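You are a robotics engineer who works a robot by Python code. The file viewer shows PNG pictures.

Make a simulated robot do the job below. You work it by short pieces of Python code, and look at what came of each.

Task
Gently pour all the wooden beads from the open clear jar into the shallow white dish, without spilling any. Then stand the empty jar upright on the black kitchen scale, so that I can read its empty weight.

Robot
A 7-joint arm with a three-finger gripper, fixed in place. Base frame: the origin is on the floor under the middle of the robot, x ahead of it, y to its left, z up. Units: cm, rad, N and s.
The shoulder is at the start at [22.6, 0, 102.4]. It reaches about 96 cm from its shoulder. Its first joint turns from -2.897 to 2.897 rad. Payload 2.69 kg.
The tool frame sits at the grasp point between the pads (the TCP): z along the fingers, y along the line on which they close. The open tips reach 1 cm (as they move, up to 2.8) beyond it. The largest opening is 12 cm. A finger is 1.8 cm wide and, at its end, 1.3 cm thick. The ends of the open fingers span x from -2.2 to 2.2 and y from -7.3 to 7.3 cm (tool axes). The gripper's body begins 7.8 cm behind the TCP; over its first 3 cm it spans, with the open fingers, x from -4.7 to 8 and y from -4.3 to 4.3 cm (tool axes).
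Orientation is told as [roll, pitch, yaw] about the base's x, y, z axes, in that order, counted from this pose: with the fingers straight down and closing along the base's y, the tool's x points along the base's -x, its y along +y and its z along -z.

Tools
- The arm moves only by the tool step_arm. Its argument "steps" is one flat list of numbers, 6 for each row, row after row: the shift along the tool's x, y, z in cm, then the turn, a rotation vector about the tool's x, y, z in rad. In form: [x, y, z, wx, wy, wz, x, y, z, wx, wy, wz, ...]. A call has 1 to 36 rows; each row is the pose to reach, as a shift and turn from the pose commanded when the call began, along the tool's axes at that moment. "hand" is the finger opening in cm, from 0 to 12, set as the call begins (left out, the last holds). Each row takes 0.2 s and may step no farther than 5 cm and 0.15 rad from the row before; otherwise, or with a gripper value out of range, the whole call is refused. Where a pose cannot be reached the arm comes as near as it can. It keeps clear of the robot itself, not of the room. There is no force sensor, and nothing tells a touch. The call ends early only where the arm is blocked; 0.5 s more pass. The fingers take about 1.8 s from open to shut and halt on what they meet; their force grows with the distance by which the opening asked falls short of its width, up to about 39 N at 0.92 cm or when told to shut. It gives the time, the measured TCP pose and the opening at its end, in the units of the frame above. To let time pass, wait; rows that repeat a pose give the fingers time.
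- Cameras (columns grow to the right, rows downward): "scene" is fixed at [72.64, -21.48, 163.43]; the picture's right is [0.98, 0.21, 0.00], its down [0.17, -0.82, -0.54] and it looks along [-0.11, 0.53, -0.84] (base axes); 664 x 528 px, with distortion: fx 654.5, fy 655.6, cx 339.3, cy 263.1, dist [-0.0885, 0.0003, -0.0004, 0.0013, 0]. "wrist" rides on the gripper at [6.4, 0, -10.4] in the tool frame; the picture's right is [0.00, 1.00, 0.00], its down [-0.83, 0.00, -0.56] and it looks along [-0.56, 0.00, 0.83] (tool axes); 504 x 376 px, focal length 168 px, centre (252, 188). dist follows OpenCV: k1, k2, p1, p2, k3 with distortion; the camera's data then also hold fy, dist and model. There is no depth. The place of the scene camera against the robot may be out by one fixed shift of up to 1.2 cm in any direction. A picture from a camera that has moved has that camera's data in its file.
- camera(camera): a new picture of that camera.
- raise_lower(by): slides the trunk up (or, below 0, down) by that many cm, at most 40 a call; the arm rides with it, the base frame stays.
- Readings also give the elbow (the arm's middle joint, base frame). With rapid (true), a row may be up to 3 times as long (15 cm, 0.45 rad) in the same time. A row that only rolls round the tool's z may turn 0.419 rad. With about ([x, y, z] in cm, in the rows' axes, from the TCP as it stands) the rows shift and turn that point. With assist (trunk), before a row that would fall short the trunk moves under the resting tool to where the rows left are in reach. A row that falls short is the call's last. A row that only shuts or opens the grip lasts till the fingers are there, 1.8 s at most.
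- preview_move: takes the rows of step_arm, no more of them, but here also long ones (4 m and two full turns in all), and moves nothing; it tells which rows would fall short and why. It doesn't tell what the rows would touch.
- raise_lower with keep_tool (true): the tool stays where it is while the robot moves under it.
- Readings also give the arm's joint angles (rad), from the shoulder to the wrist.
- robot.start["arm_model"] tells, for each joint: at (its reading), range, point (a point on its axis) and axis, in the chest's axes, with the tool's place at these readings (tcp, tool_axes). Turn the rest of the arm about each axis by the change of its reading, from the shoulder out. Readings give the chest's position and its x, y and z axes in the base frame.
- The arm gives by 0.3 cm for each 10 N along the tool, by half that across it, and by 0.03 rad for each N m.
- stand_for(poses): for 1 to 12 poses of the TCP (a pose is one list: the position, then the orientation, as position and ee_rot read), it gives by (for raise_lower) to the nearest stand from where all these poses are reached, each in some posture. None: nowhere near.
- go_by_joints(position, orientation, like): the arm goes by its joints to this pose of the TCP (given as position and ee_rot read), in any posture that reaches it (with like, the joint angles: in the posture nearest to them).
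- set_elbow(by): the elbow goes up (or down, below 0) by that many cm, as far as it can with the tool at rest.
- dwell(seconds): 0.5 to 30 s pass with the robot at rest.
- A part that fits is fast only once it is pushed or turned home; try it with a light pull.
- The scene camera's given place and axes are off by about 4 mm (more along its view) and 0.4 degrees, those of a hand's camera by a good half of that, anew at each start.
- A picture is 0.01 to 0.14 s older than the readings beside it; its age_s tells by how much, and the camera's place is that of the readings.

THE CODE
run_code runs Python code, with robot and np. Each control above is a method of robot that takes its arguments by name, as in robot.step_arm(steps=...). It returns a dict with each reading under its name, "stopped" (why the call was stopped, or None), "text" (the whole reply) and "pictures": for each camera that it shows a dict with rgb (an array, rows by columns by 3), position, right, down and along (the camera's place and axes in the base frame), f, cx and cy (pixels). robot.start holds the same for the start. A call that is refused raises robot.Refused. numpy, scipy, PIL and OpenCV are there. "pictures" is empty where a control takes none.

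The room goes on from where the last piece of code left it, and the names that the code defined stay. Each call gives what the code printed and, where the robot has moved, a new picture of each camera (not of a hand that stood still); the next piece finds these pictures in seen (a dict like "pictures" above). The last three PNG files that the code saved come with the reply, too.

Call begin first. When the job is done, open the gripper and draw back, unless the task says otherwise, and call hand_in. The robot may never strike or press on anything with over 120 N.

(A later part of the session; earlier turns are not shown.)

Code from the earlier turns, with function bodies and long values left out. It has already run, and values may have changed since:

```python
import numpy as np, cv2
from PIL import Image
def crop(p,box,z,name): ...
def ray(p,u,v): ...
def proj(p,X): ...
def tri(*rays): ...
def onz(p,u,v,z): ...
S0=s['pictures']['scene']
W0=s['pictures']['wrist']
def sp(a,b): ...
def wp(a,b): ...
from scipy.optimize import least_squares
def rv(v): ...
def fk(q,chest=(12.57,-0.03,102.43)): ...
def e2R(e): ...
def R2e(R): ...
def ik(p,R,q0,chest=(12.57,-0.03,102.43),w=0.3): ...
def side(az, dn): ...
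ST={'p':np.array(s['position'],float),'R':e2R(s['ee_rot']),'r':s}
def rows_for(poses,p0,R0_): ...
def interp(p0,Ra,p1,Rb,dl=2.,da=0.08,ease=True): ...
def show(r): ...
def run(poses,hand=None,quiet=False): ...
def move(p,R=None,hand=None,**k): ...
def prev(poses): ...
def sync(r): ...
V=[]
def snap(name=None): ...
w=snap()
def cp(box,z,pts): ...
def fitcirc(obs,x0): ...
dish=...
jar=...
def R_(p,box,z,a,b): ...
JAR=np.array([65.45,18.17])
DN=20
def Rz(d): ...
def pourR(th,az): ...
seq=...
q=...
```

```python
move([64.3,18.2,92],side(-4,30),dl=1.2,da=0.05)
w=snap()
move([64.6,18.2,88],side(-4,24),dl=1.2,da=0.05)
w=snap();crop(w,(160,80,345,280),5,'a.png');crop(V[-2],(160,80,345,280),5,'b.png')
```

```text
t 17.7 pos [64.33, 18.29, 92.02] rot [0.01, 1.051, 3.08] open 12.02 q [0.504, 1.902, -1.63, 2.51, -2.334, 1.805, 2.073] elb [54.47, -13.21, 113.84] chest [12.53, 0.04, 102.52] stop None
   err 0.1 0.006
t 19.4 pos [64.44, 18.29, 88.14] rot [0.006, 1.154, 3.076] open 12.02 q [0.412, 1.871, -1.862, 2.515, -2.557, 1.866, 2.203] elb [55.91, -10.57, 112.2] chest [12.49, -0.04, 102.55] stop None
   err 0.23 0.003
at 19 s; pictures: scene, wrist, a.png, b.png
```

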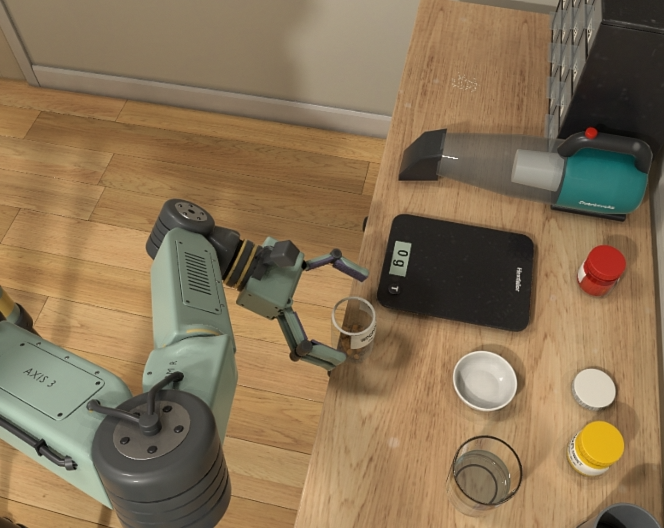

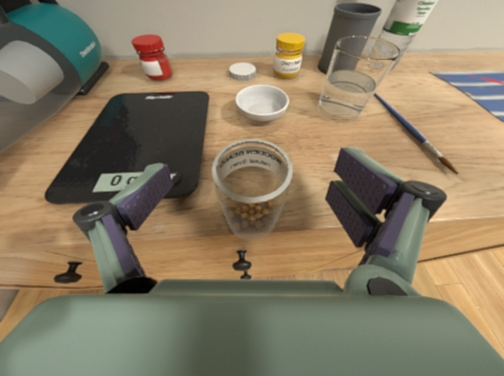

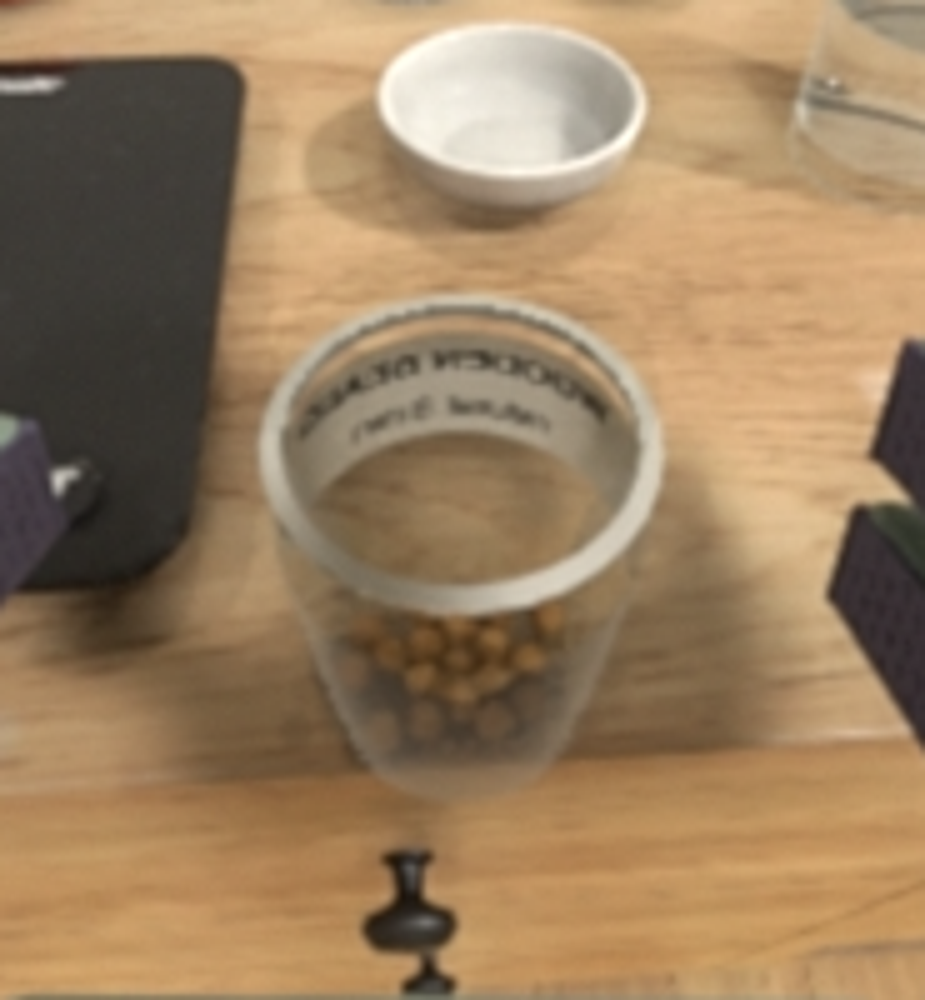

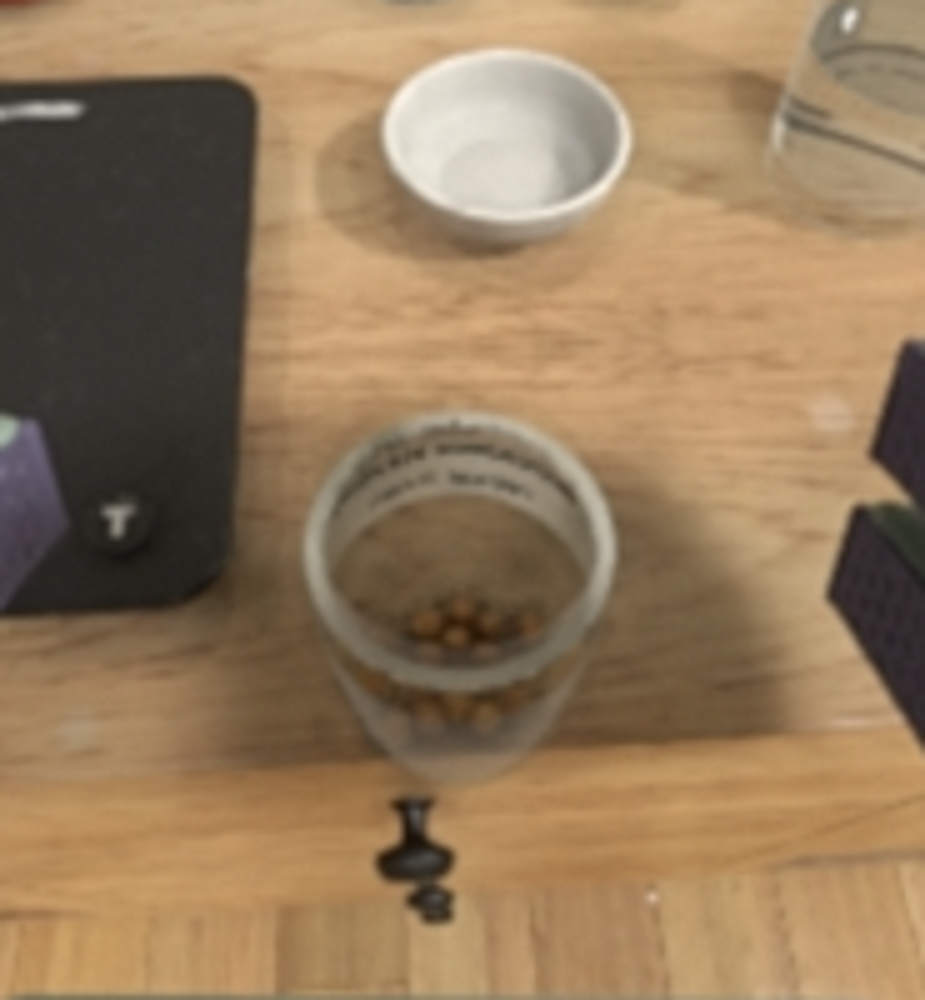

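```python
jar+=[(V[-1],cp((160,80),5,[(259,462),(663,462),(461,294),(461,615)])),(V[-2],cp((160,80),5,[(304,555),(617,553),(460,411),(460,690)]))]
print(fitcirc(jar,[66,18,88,3]))
dish+=[(V[-1],cp((160,80),5,[(377,101),(647,105),(512,24),(512,177)])),(V[-2],cp((160,80),5,[(384,133),(631,136),(506,49),(506,223)]))]
print(fitcirc(dish,[84,15,83,4.4]))
move([65.5,18.1,84.7],side(-4,DN),dl=0.8,da=0.04)
w=snap();crop(w,(140,40,365,280),4,'a.png');crop(robot.camera(camera='scene')['pictures']['scene'],(260,250,430,410),6,'b.png')
```

```text
(array([65.37, 18.18, 88.62,  2.93]), np.float64(0.07728549110761643))
(array([83.84, 15.35, 83.06,  4.37]), np.float64(0.0816132527429549))
t 21.0 pos [65.37, 18.14, 84.67] rot [0.01, 1.228, 3.082] open 12.02 q [0.325, 1.873, -2.056, 2.477, -2.691, 1.88, 2.32] elb [56.33, -7.99, 111.67] chest [12.5, -0.05, 102.51] stop None
   err 0.14 0.007
at 21 s; pictures: scene, wrist, a.png, b.png
```

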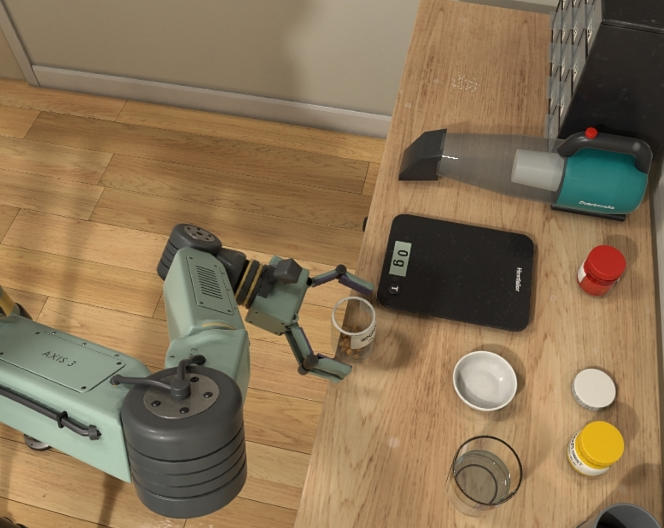

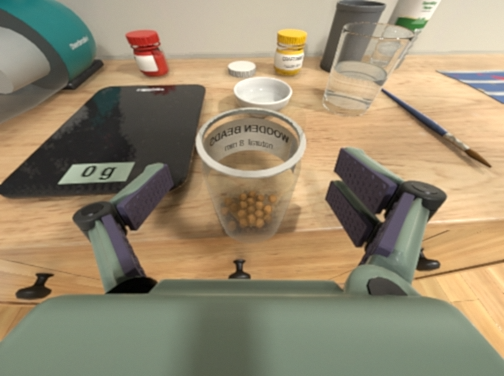

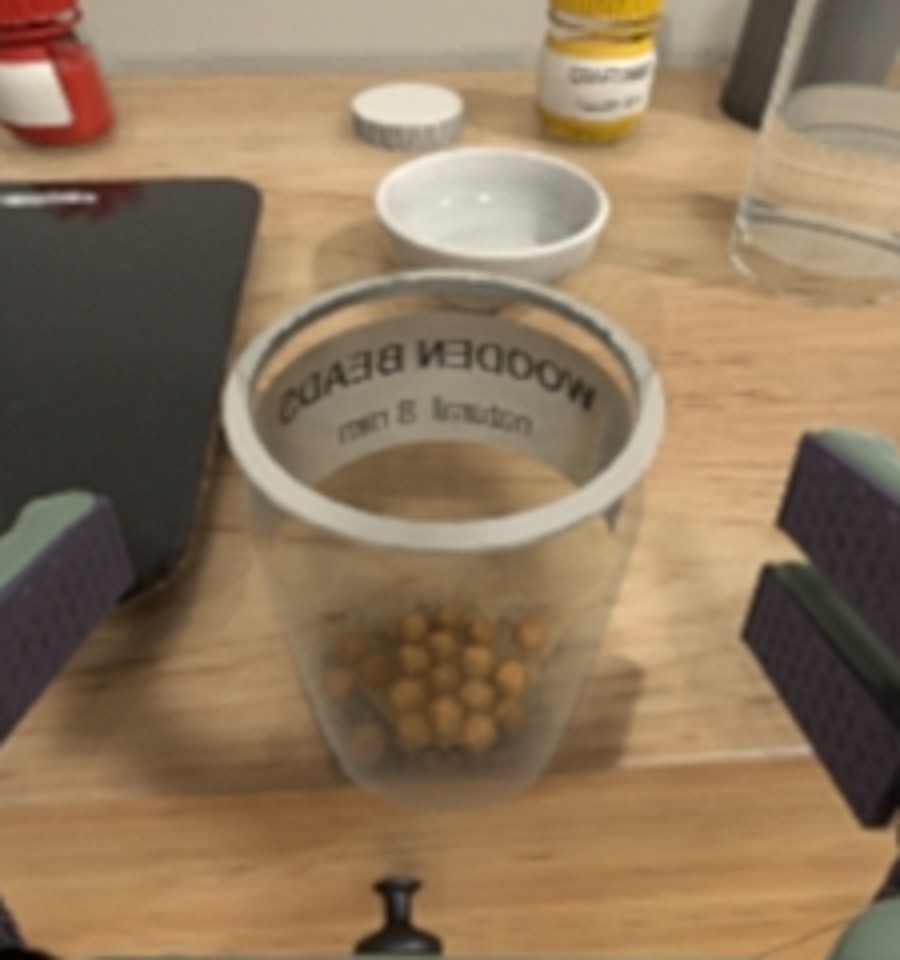

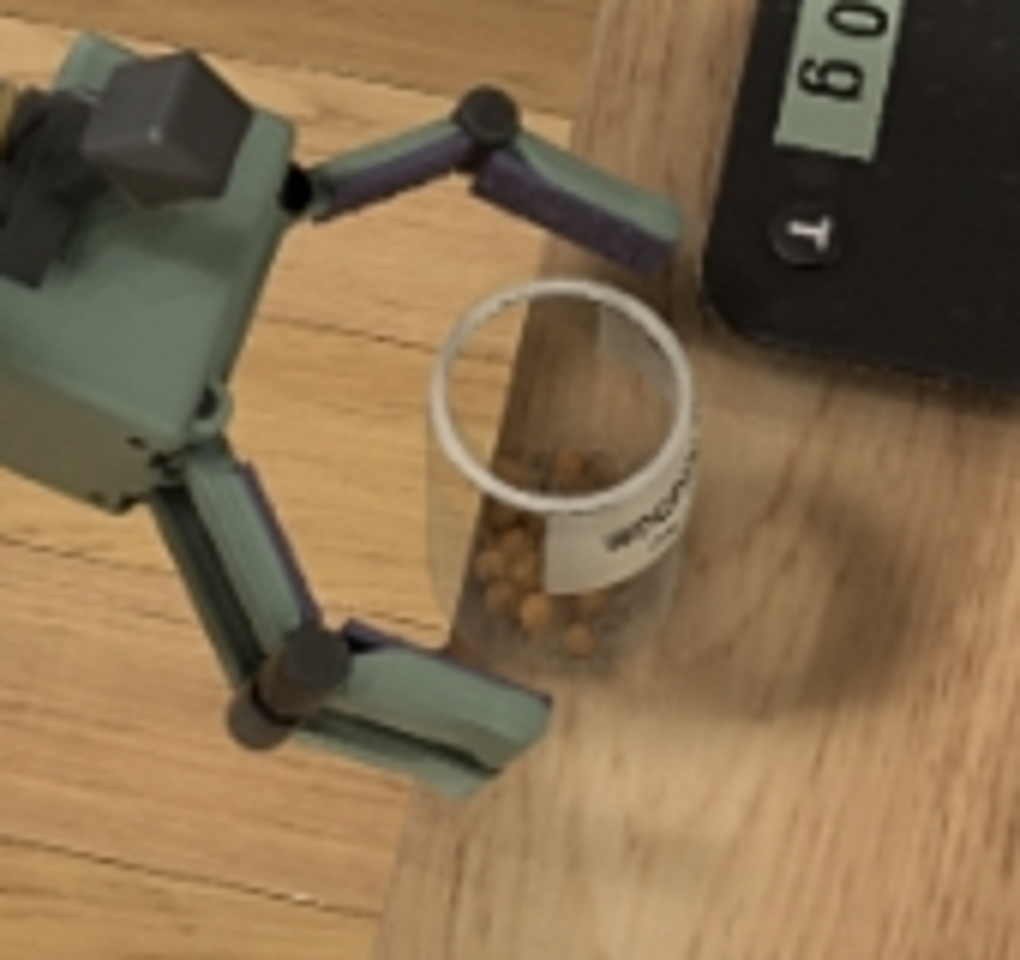

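```python
def grip(h,n=1):
    r=robot.step_arm(steps=[0]*6*n,hand=h);ST['r']=r;show(r);return r
def sc():return robot.camera(camera='scene')['pictures']['scene']
grip(7.2,6)
w=snap();crop(w,(140,60,365,300),4,'a.png');crop(sc(),(260,250,430,410),6,'b.png')
```

```text
t 23.2 pos [65.37, 18.15, 84.68] rot [0.01, 1.228, 3.082] open 7.21 q [0.325, 1.873, -2.056, 2.477, -2.691, 1.881, 2.32] elb [56.33, -7.99, 111.67] chest [12.5, -0.05, 102.51] stop None
at 23 s; pictures: scene, wrist, a.png, b.png
```

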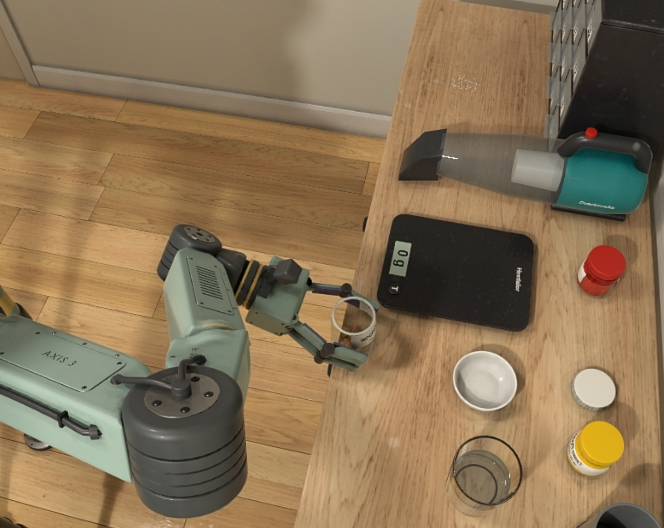

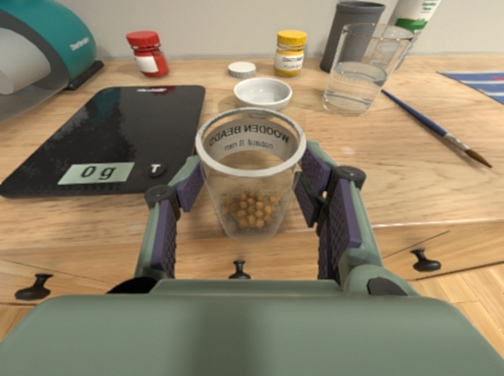

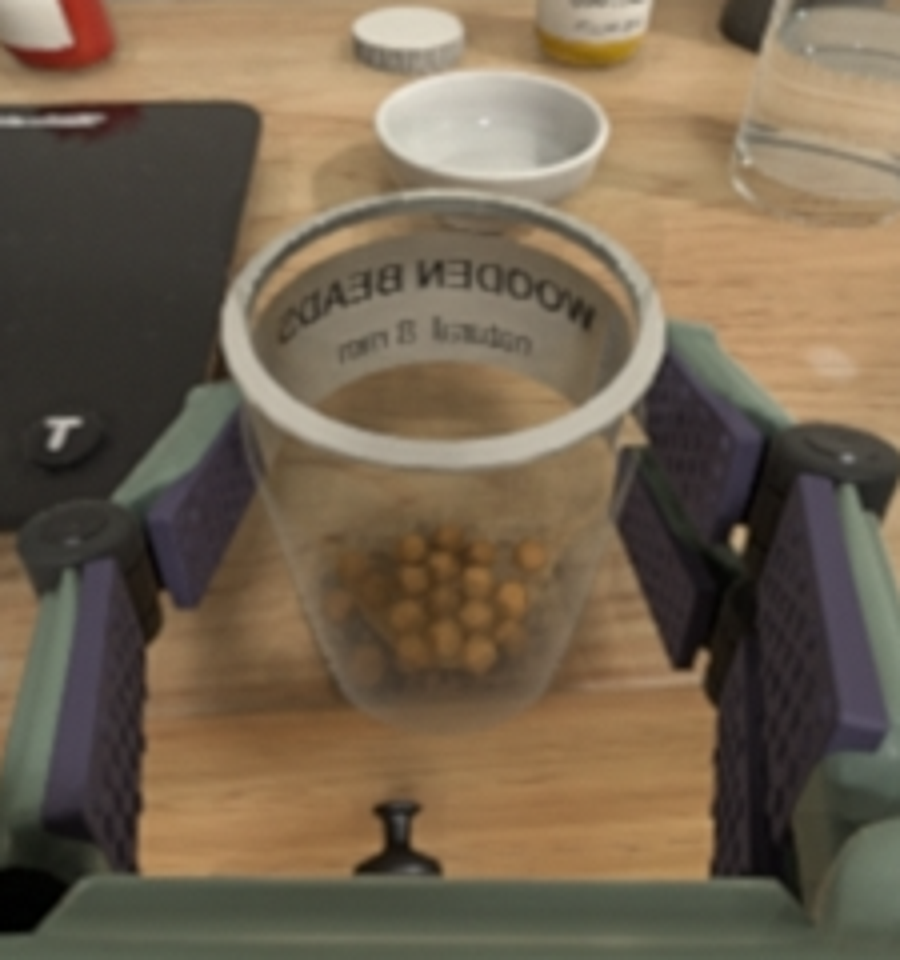

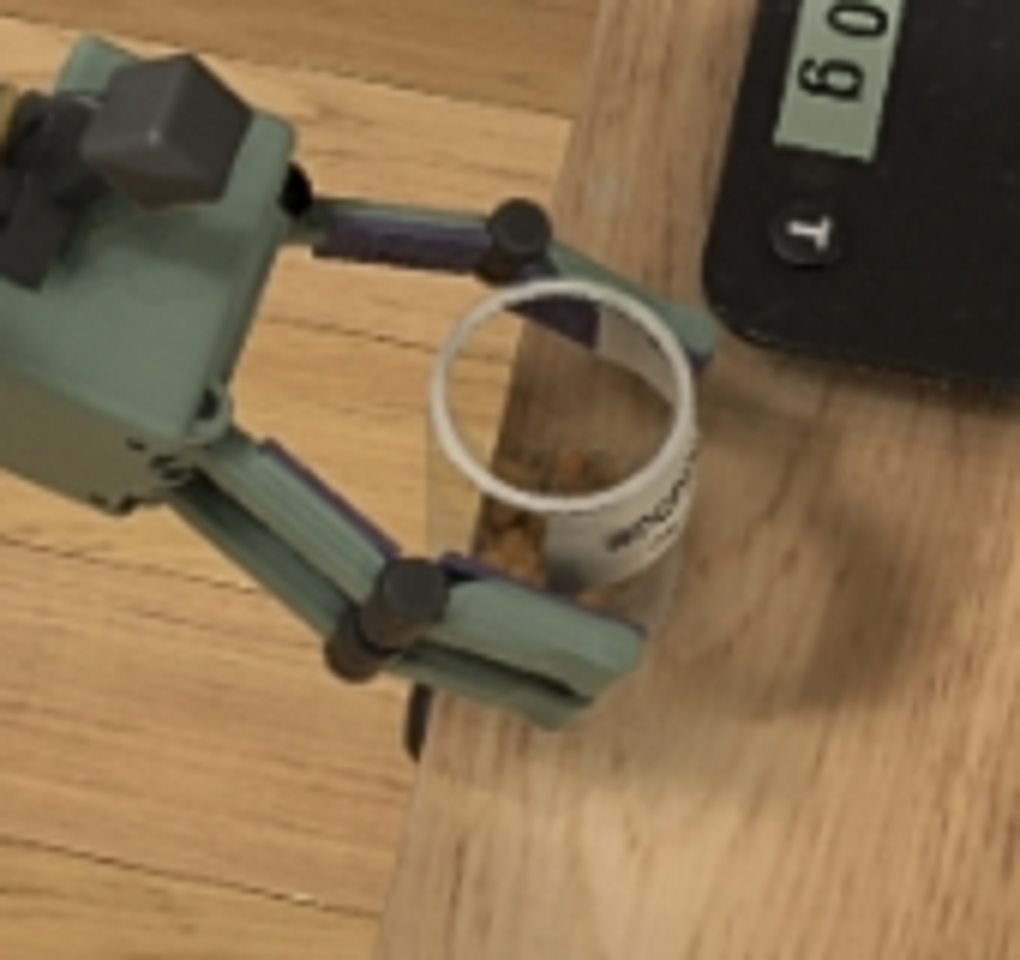

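```python
grip(5.65,6)
w=snap();crop(w,(140,60,365,300),4,'a.png');crop(sc(),(260,250,430,410),6,'b.png')
```

```text
t 25.0 pos [65.37, 18.14, 84.68] rot [0.01, 1.228, 3.082] open 5.88 q [0.325, 1.873, -2.056, 2.477, -2.691, 1.881, 2.32] elb [56.33, -7.99, 111.67] chest [12.5, -0.05, 102.51] stop None
at 25 s; pictures: scene, wrist, a.png, b.png
```

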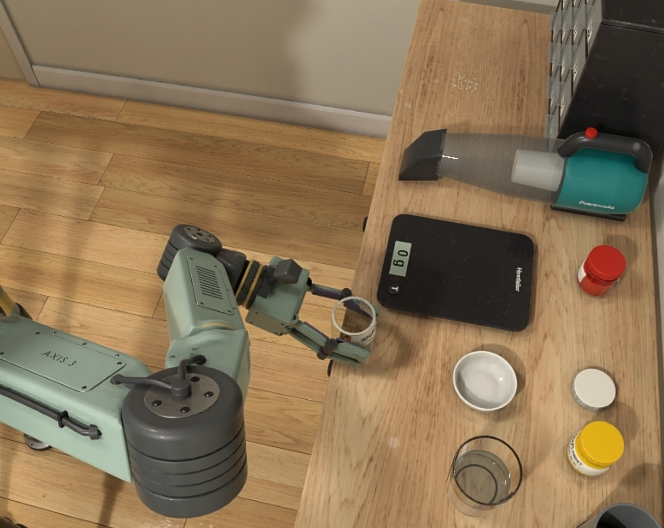

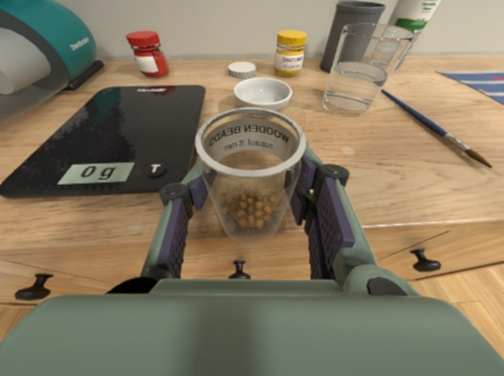

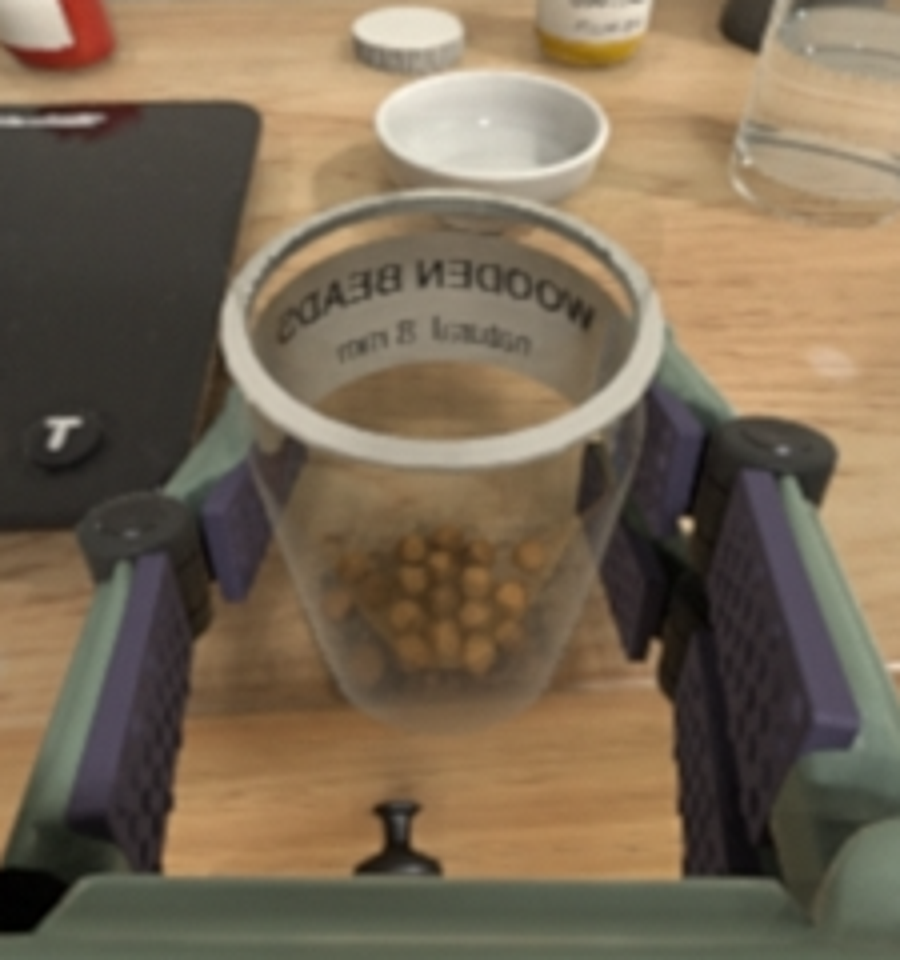

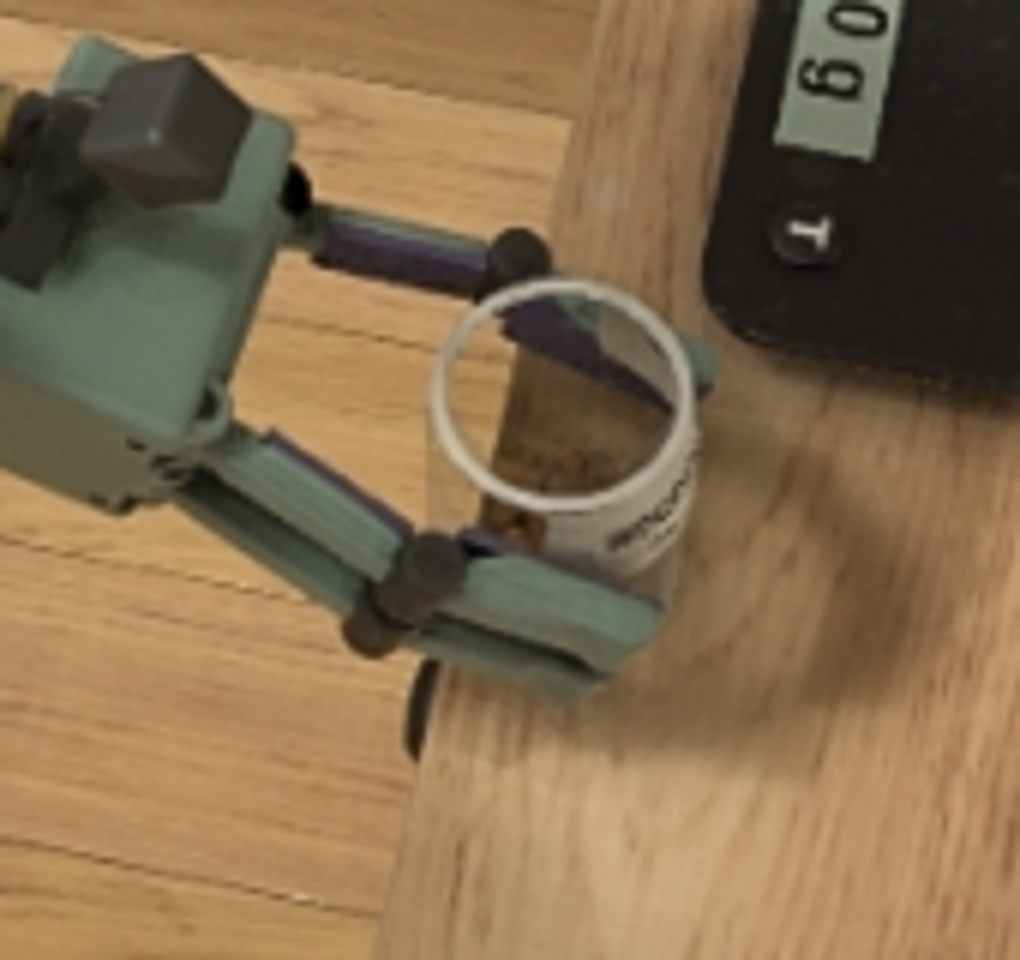

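```python
r=grip(5.3,4)
Gp=np.array(r['position']);GR=e2R(r['ee_rot']);WG=snap()
jar+=[(WG,cp((140,60),4,[(222,335),(665,333),(444,187),(444,467)]))]
print(fitcirc(jar,[66,18,88,3]))
move([65.8,18.1,86.2],dl=0.4)
move([71,17,88],dl=1.0)
w=snap();crop(w,(140,60,365,300),4,'a.png');crop(WG,(140,60,365,300),4,'b.png')
```

```text
t 26.2 pos [65.37, 18.14, 84.68] rot [0.01, 1.228, 3.082] open 5.85 q [0.325, 1.873, -2.056, 2.477, -2.691, 1.881, 2.32] elb [56.33, -7.99, 111.67] chest [12.5, -0.05, 102.51] stop None
(array([65.28, 18.19, 88.87,  2.89]), np.float64(0.09469081693293456))
t 28.0 pos [65.66, 17.99, 86.21] rot [0.01, 1.228, 3.082] open 5.93 q [0.346, 1.897, -2.011, 2.482, -2.66, 1.866, 2.295] elb [56.36, -8.77, 112.72] chest [12.5, -0.05, 102.51] stop None
   err 0.18 0.007
t 30.4 pos [71.04, 17.02, 88.05] rot [0.01, 1.228, 3.08] open 5.85 q [0.449, 1.962, -1.97, 2.395, -2.66, 1.682, 2.211] elb [54.32, -11.67, 115.09] chest [12.68, 0.02, 102.39] stop None
   err 0.07 0.007
at 30 s; pictures: scene, wrist, a.png, b.png
```

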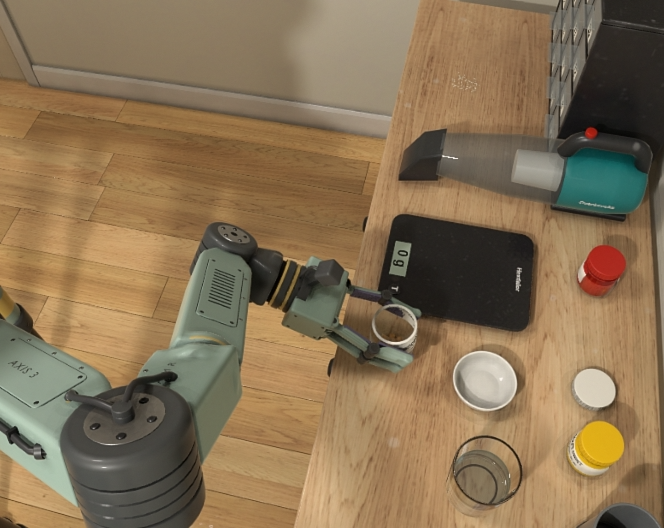

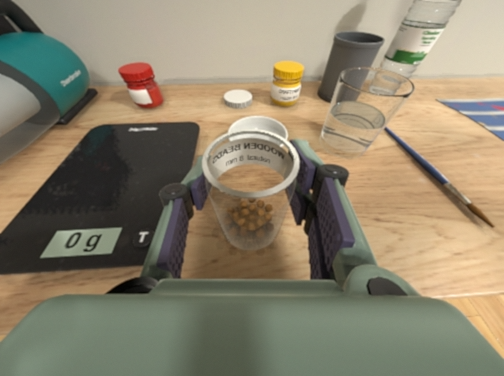

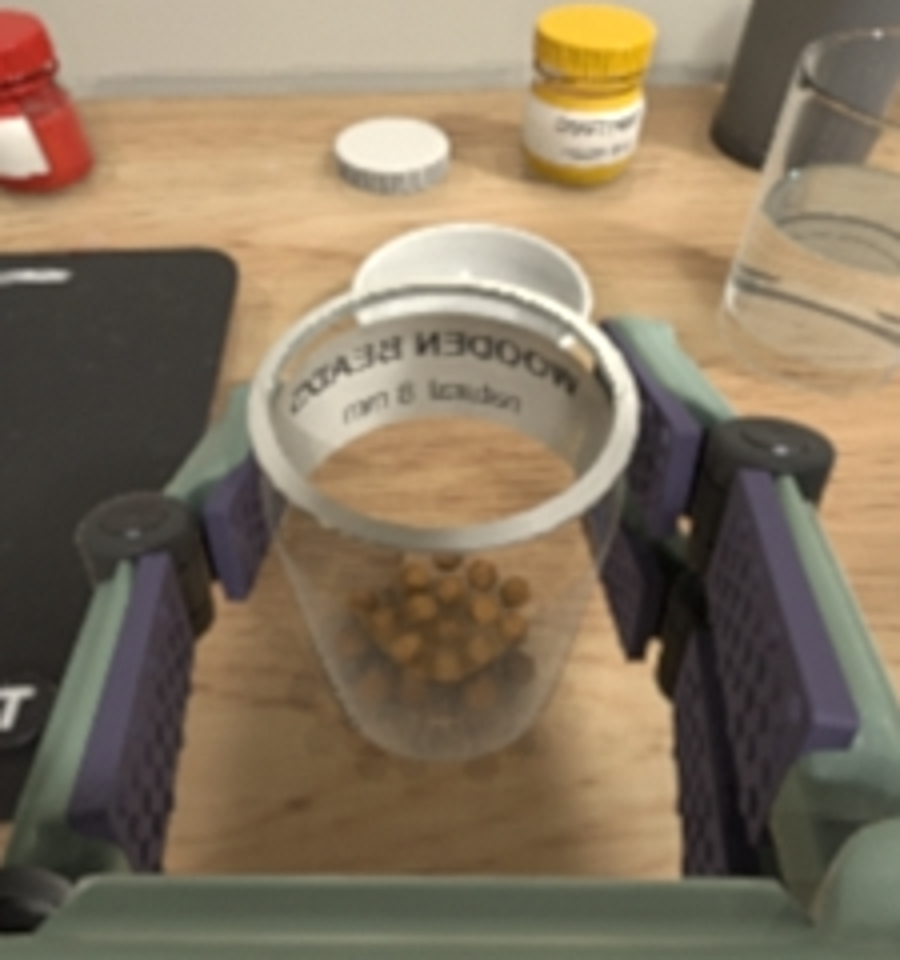

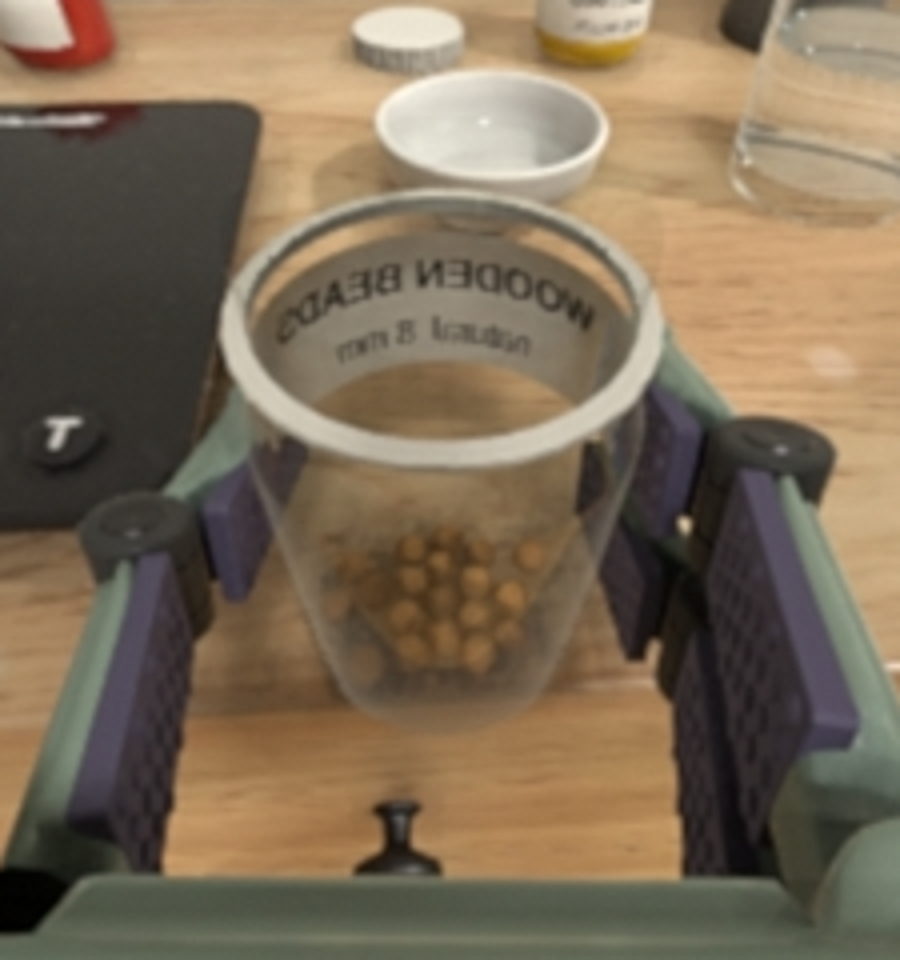

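```python
Wa=V[-1]
r=robot.dwell(seconds=2);show(r);Wb=snap()
print('diff',np.abs(Wa['rgb'].astype(float)-Wb['rgb'])[120:260,190:310].mean())
def toolcam(w,r):
    p=np.array(r['position']);R=e2R(r['ee_rot'])
    return dict(w,position=R.T@(w['position']-p),right=R.T@w['right'],down=R.T@w['down'],along=R.T@w['along'])
def fitfix(p,pts,rad,x0):
    def f(x):return [np.hypot(*(onz(p,u,v,x[2])[:2]-x[:2]))-rad for u,v in pts]
    r=least_squares(f,x0);return r.x,r.fun
print(fitfix(WG,cp((140,60),4,[(222,335),(665,333),(444,187),(444,467)]),2.92,[65,18,88.]))
print(fitfix(Wa,cp((140,60),4,[(249,413),(640,413),(444,281),(444,550)]),2.92,[71,17,90.]))
crop(Wb,(180,110,320,265),7,'a.png');crop(sc(),(320,260,470,400),7,'b.png')
```

```text
t 32.4 pos [71.01, 17.04, 88.03] rot [0.01, 1.228, 3.082] open 5.85 q [0.449, 1.962, -1.97, 2.396, -2.662, 1.682, 2.211] elb [54.32, -11.67, 115.09] chest [12.68, 0.02, 102.39] stop None
diff 8.53329365079365
(array([65.42, 18.2 , 88.85]), array([-0.01, -0.01,  0.01,  0.02]))
(array([70.92, 17.06, 90.38]), array([ 0.04,  0.04, -0.03, -0.04]))
at 32 s; pictures: scene, wrist, a.png, b.png
```

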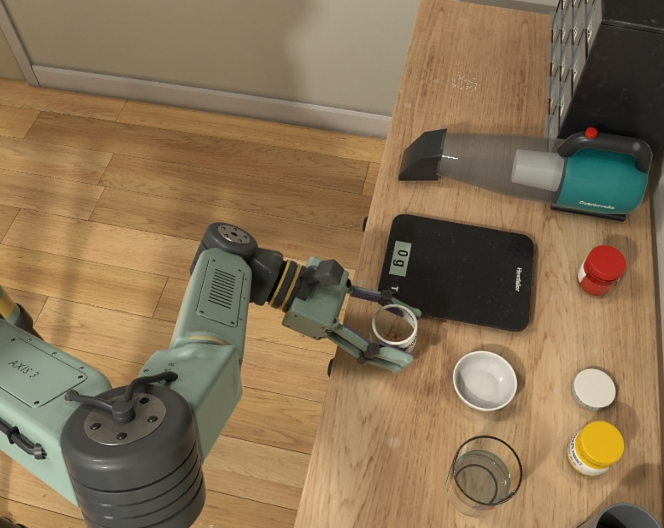

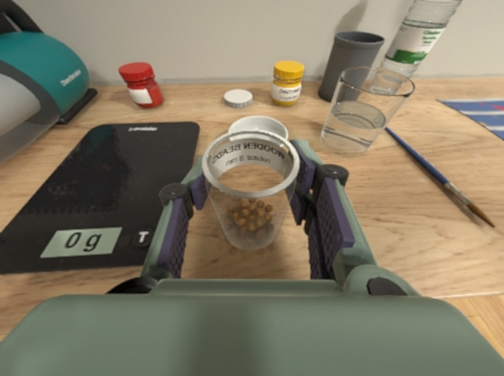

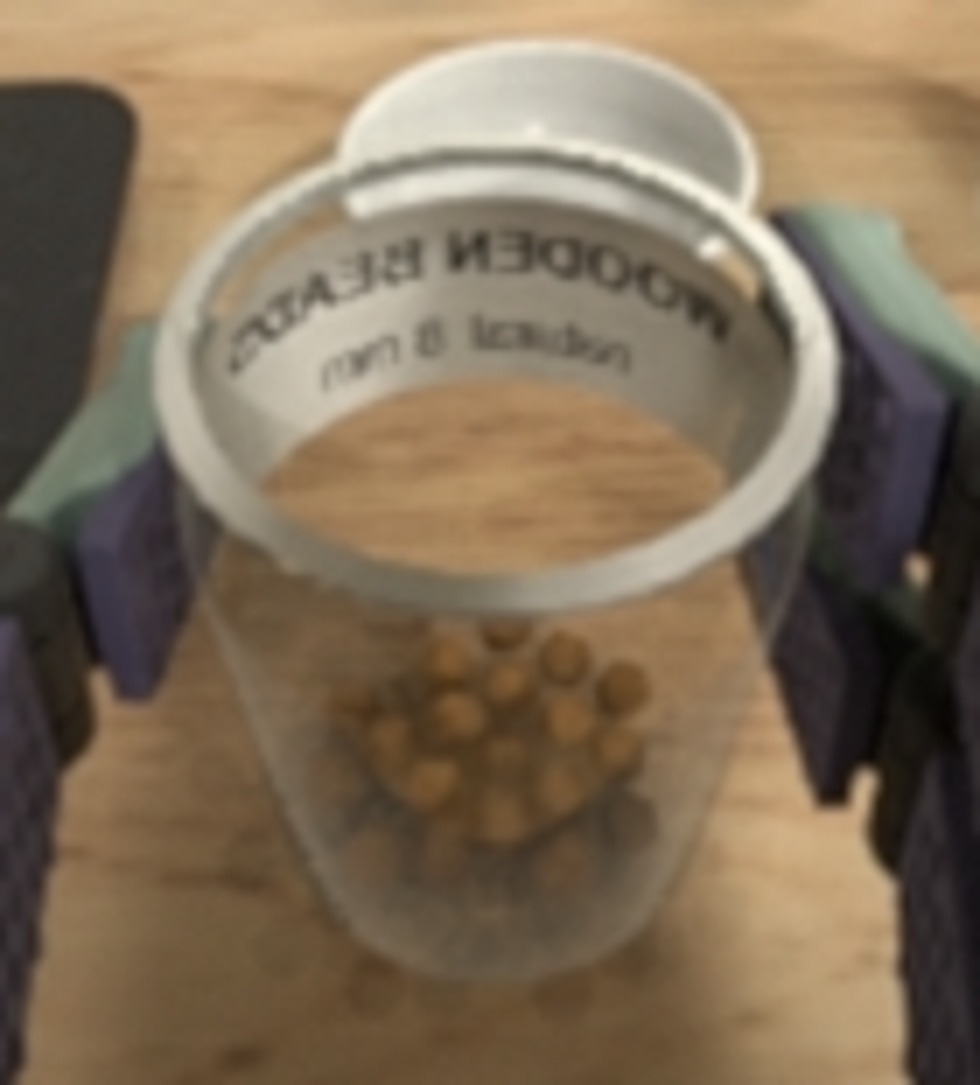

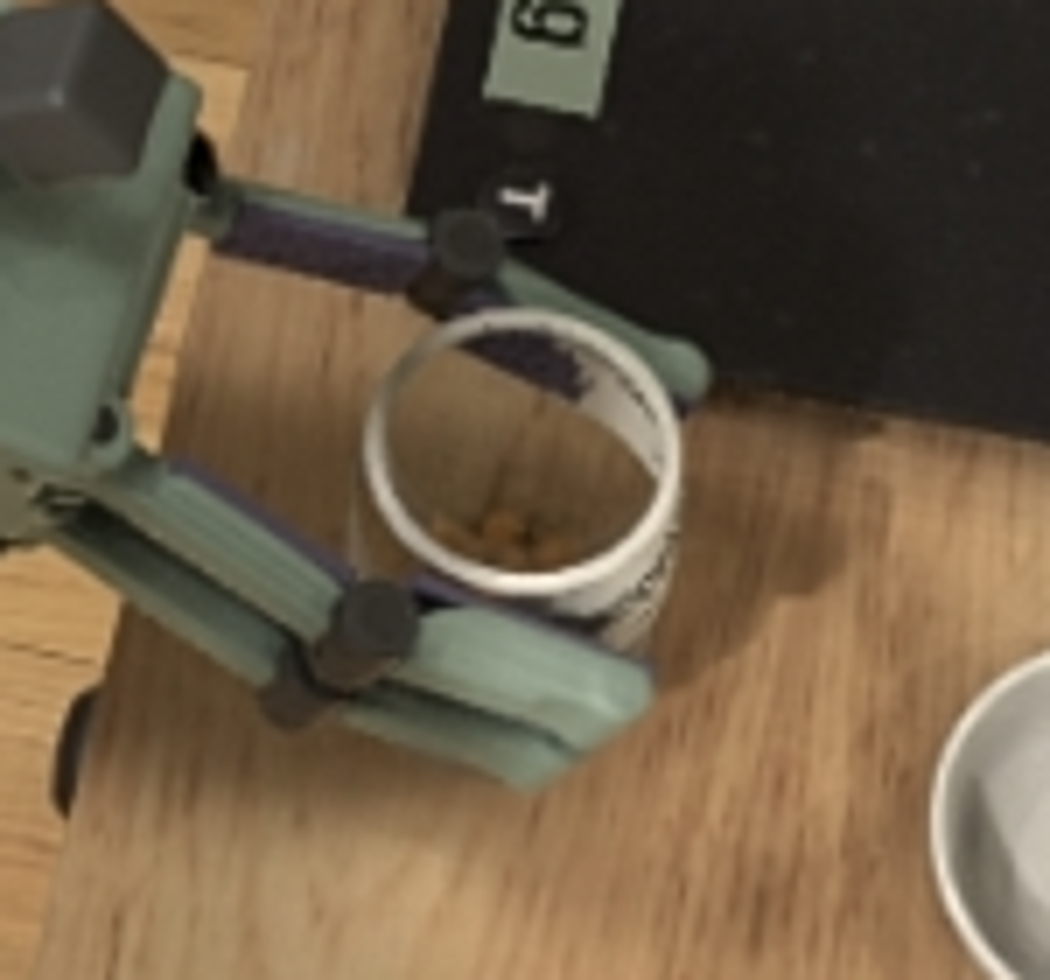

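```python
def rimz(w):
    # crude: row of the rim's near edge in the middle columns
    return w['rgb'][120:215,246:256].mean((1,2)).round().astype(int)
ims=[]
for z in (87.0,86.7,86.4,86.2):
    move([71,17,z],dl=0.25);w=snap();ims.append(w['rgb'][120:260,195:310])
Image.fromarray(np.hstack(ims)).resize((115*4*3,140*3),Image.BICUBIC).save('a.png')
def shift(a,b,box):
    A=cv2.cvtColor(a['rgb'],cv2.COLOR_RGB2GRAY).astype(np.float32);B=cv2.cvtColor(b['rgb'],cv2.COLOR_RGB2GRAY).astype(np.float32)
    x0,y0,x1,y1=box;m=np.zeros(A.shape,np.uint8);m[y0:y1,x0:x1]=1
    M=np.eye(2,3,dtype=np.float32)
    try: c,M=cv2.findTransformECC(A,B,M,cv2.MOTION_TRANSLATION,(3,100,1e-5),m,3)
    except Exception as e: return None
    return M[:,2].round(2),round(c,3)
for w in V[-4:]:print(shift(Wb,w,(220,140,285,200)))
```

```text
t 33.7 pos [70.93, 17.11, 87.06] rot [0.012, 1.228, 3.083] open 5.85 q [0.436, 1.943, -1.997, 2.389, -2.684, 1.691, 2.22] elb [54.74, -11.43, 114.1] chest [12.69, 0.02, 102.39] stop None
   err 0.14 0.007
t 34.4 pos [70.92, 17.04, 86.78] rot [0.01, 1.228, 3.082] open 5.85 q [0.433, 1.937, -2.004, 2.386, -2.691, 1.693, 2.224] elb [55.04, -11.27, 114.07] chest [12.68, 0.02, 102.39] stop None
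   err 0.12 0.007
t 35.1 pos [70.89, 17.03, 86.48] rot [0.008, 1.228, 3.08] open 5.85 q [0.431, 1.93, -2.014, 2.386, -2.702, 1.696, 2.227] elb [54.95, -11.35, 113.89] chest [12.68, 0.02, 102.39] stop None
   err 0.14 0.007
t 35.6 pos [70.9, 17.09, 86.44] rot [0.01, 1.228, 3.082] open 5.85 q [0.429, 1.927, -2.016, 2.386, -2.705, 1.696, 2.229] elb [55.17, -11.44, 113.5] chest [12.68, 0.02, 102.39] stop None
   err 0.28 0.007
(array([-0.01, -0.11], dtype=float32), 0.958)
(array([ 0.04, -0.04], dtype=float32), 0.944)
(array([0.12, 0.01], dtype=float32), 0.934)
(array([ 0.16, -0.  ], dtype=float32), 0.93)
at 36 s; pictures: scene, wrist, a.png
```

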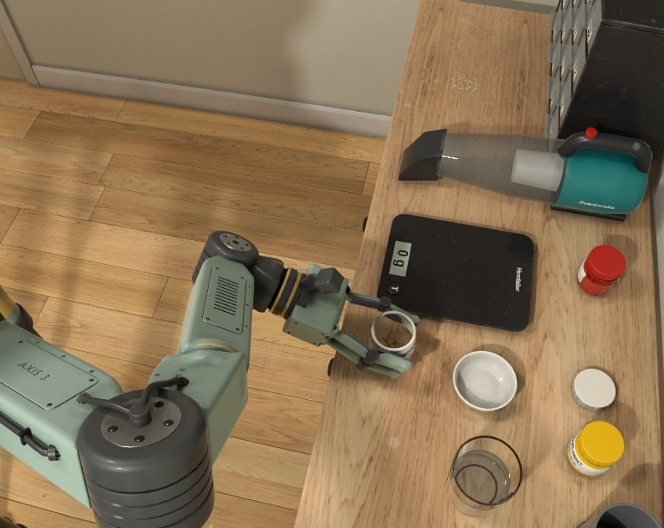

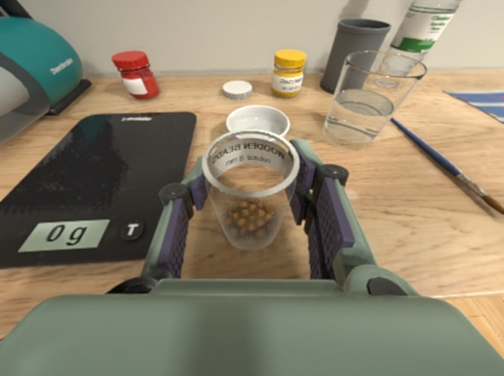

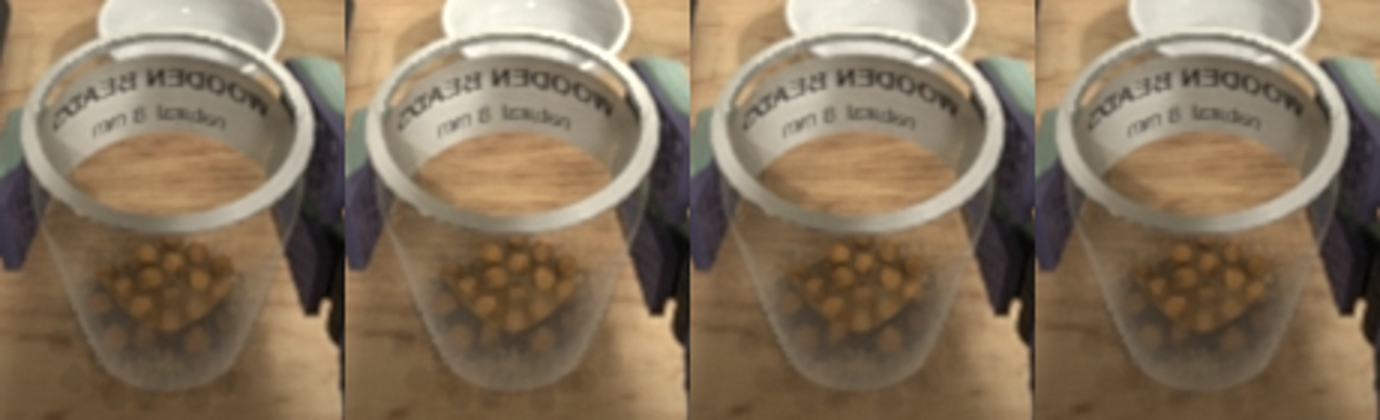

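```python
move([71,17.05,86.4],dl=0.25)
grip(7.6,6);w1=snap()
move([71,17.05,84.2],dl=0.5);w=snap()
crop(w,(140,60,365,300),4,'a.png');crop(sc(),(320,260,470,400),7,'b.png')
```

```text
t 36.3 pos [70.86, 17.17, 86.53] rot [0.01, 1.228, 3.082] open 5.85 q [0.424, 1.939, -2.019, 2.386, -2.695, 1.691, 2.238] elb [54.64, -10.93, 113.91] chest [12.67, 0.03, 102.37] stop None
   err 0.23 0.007
t 38.0 pos [70.86, 17.17, 86.53] rot [0.01, 1.228, 3.082] open 7.56 q [0.424, 1.939, -2.018, 2.386, -2.695, 1.691, 2.238] elb [54.64, -10.93, 113.91] chest [12.68, 0.02, 102.37] stop None
t 39.7 pos [70.95, 17.06, 84.22] rot [0.01, 1.228, 3.082] open 7.56 q [0.4, 1.894, -2.072, 2.367, -2.745, 1.709, 2.255] elb [55.71, -10.62, 112.13] chest [12.69, 0.02, 102.37] stop None
   err 0.05 0.007
at 40 s; pictures: scene, wrist, a.png, b.png
```

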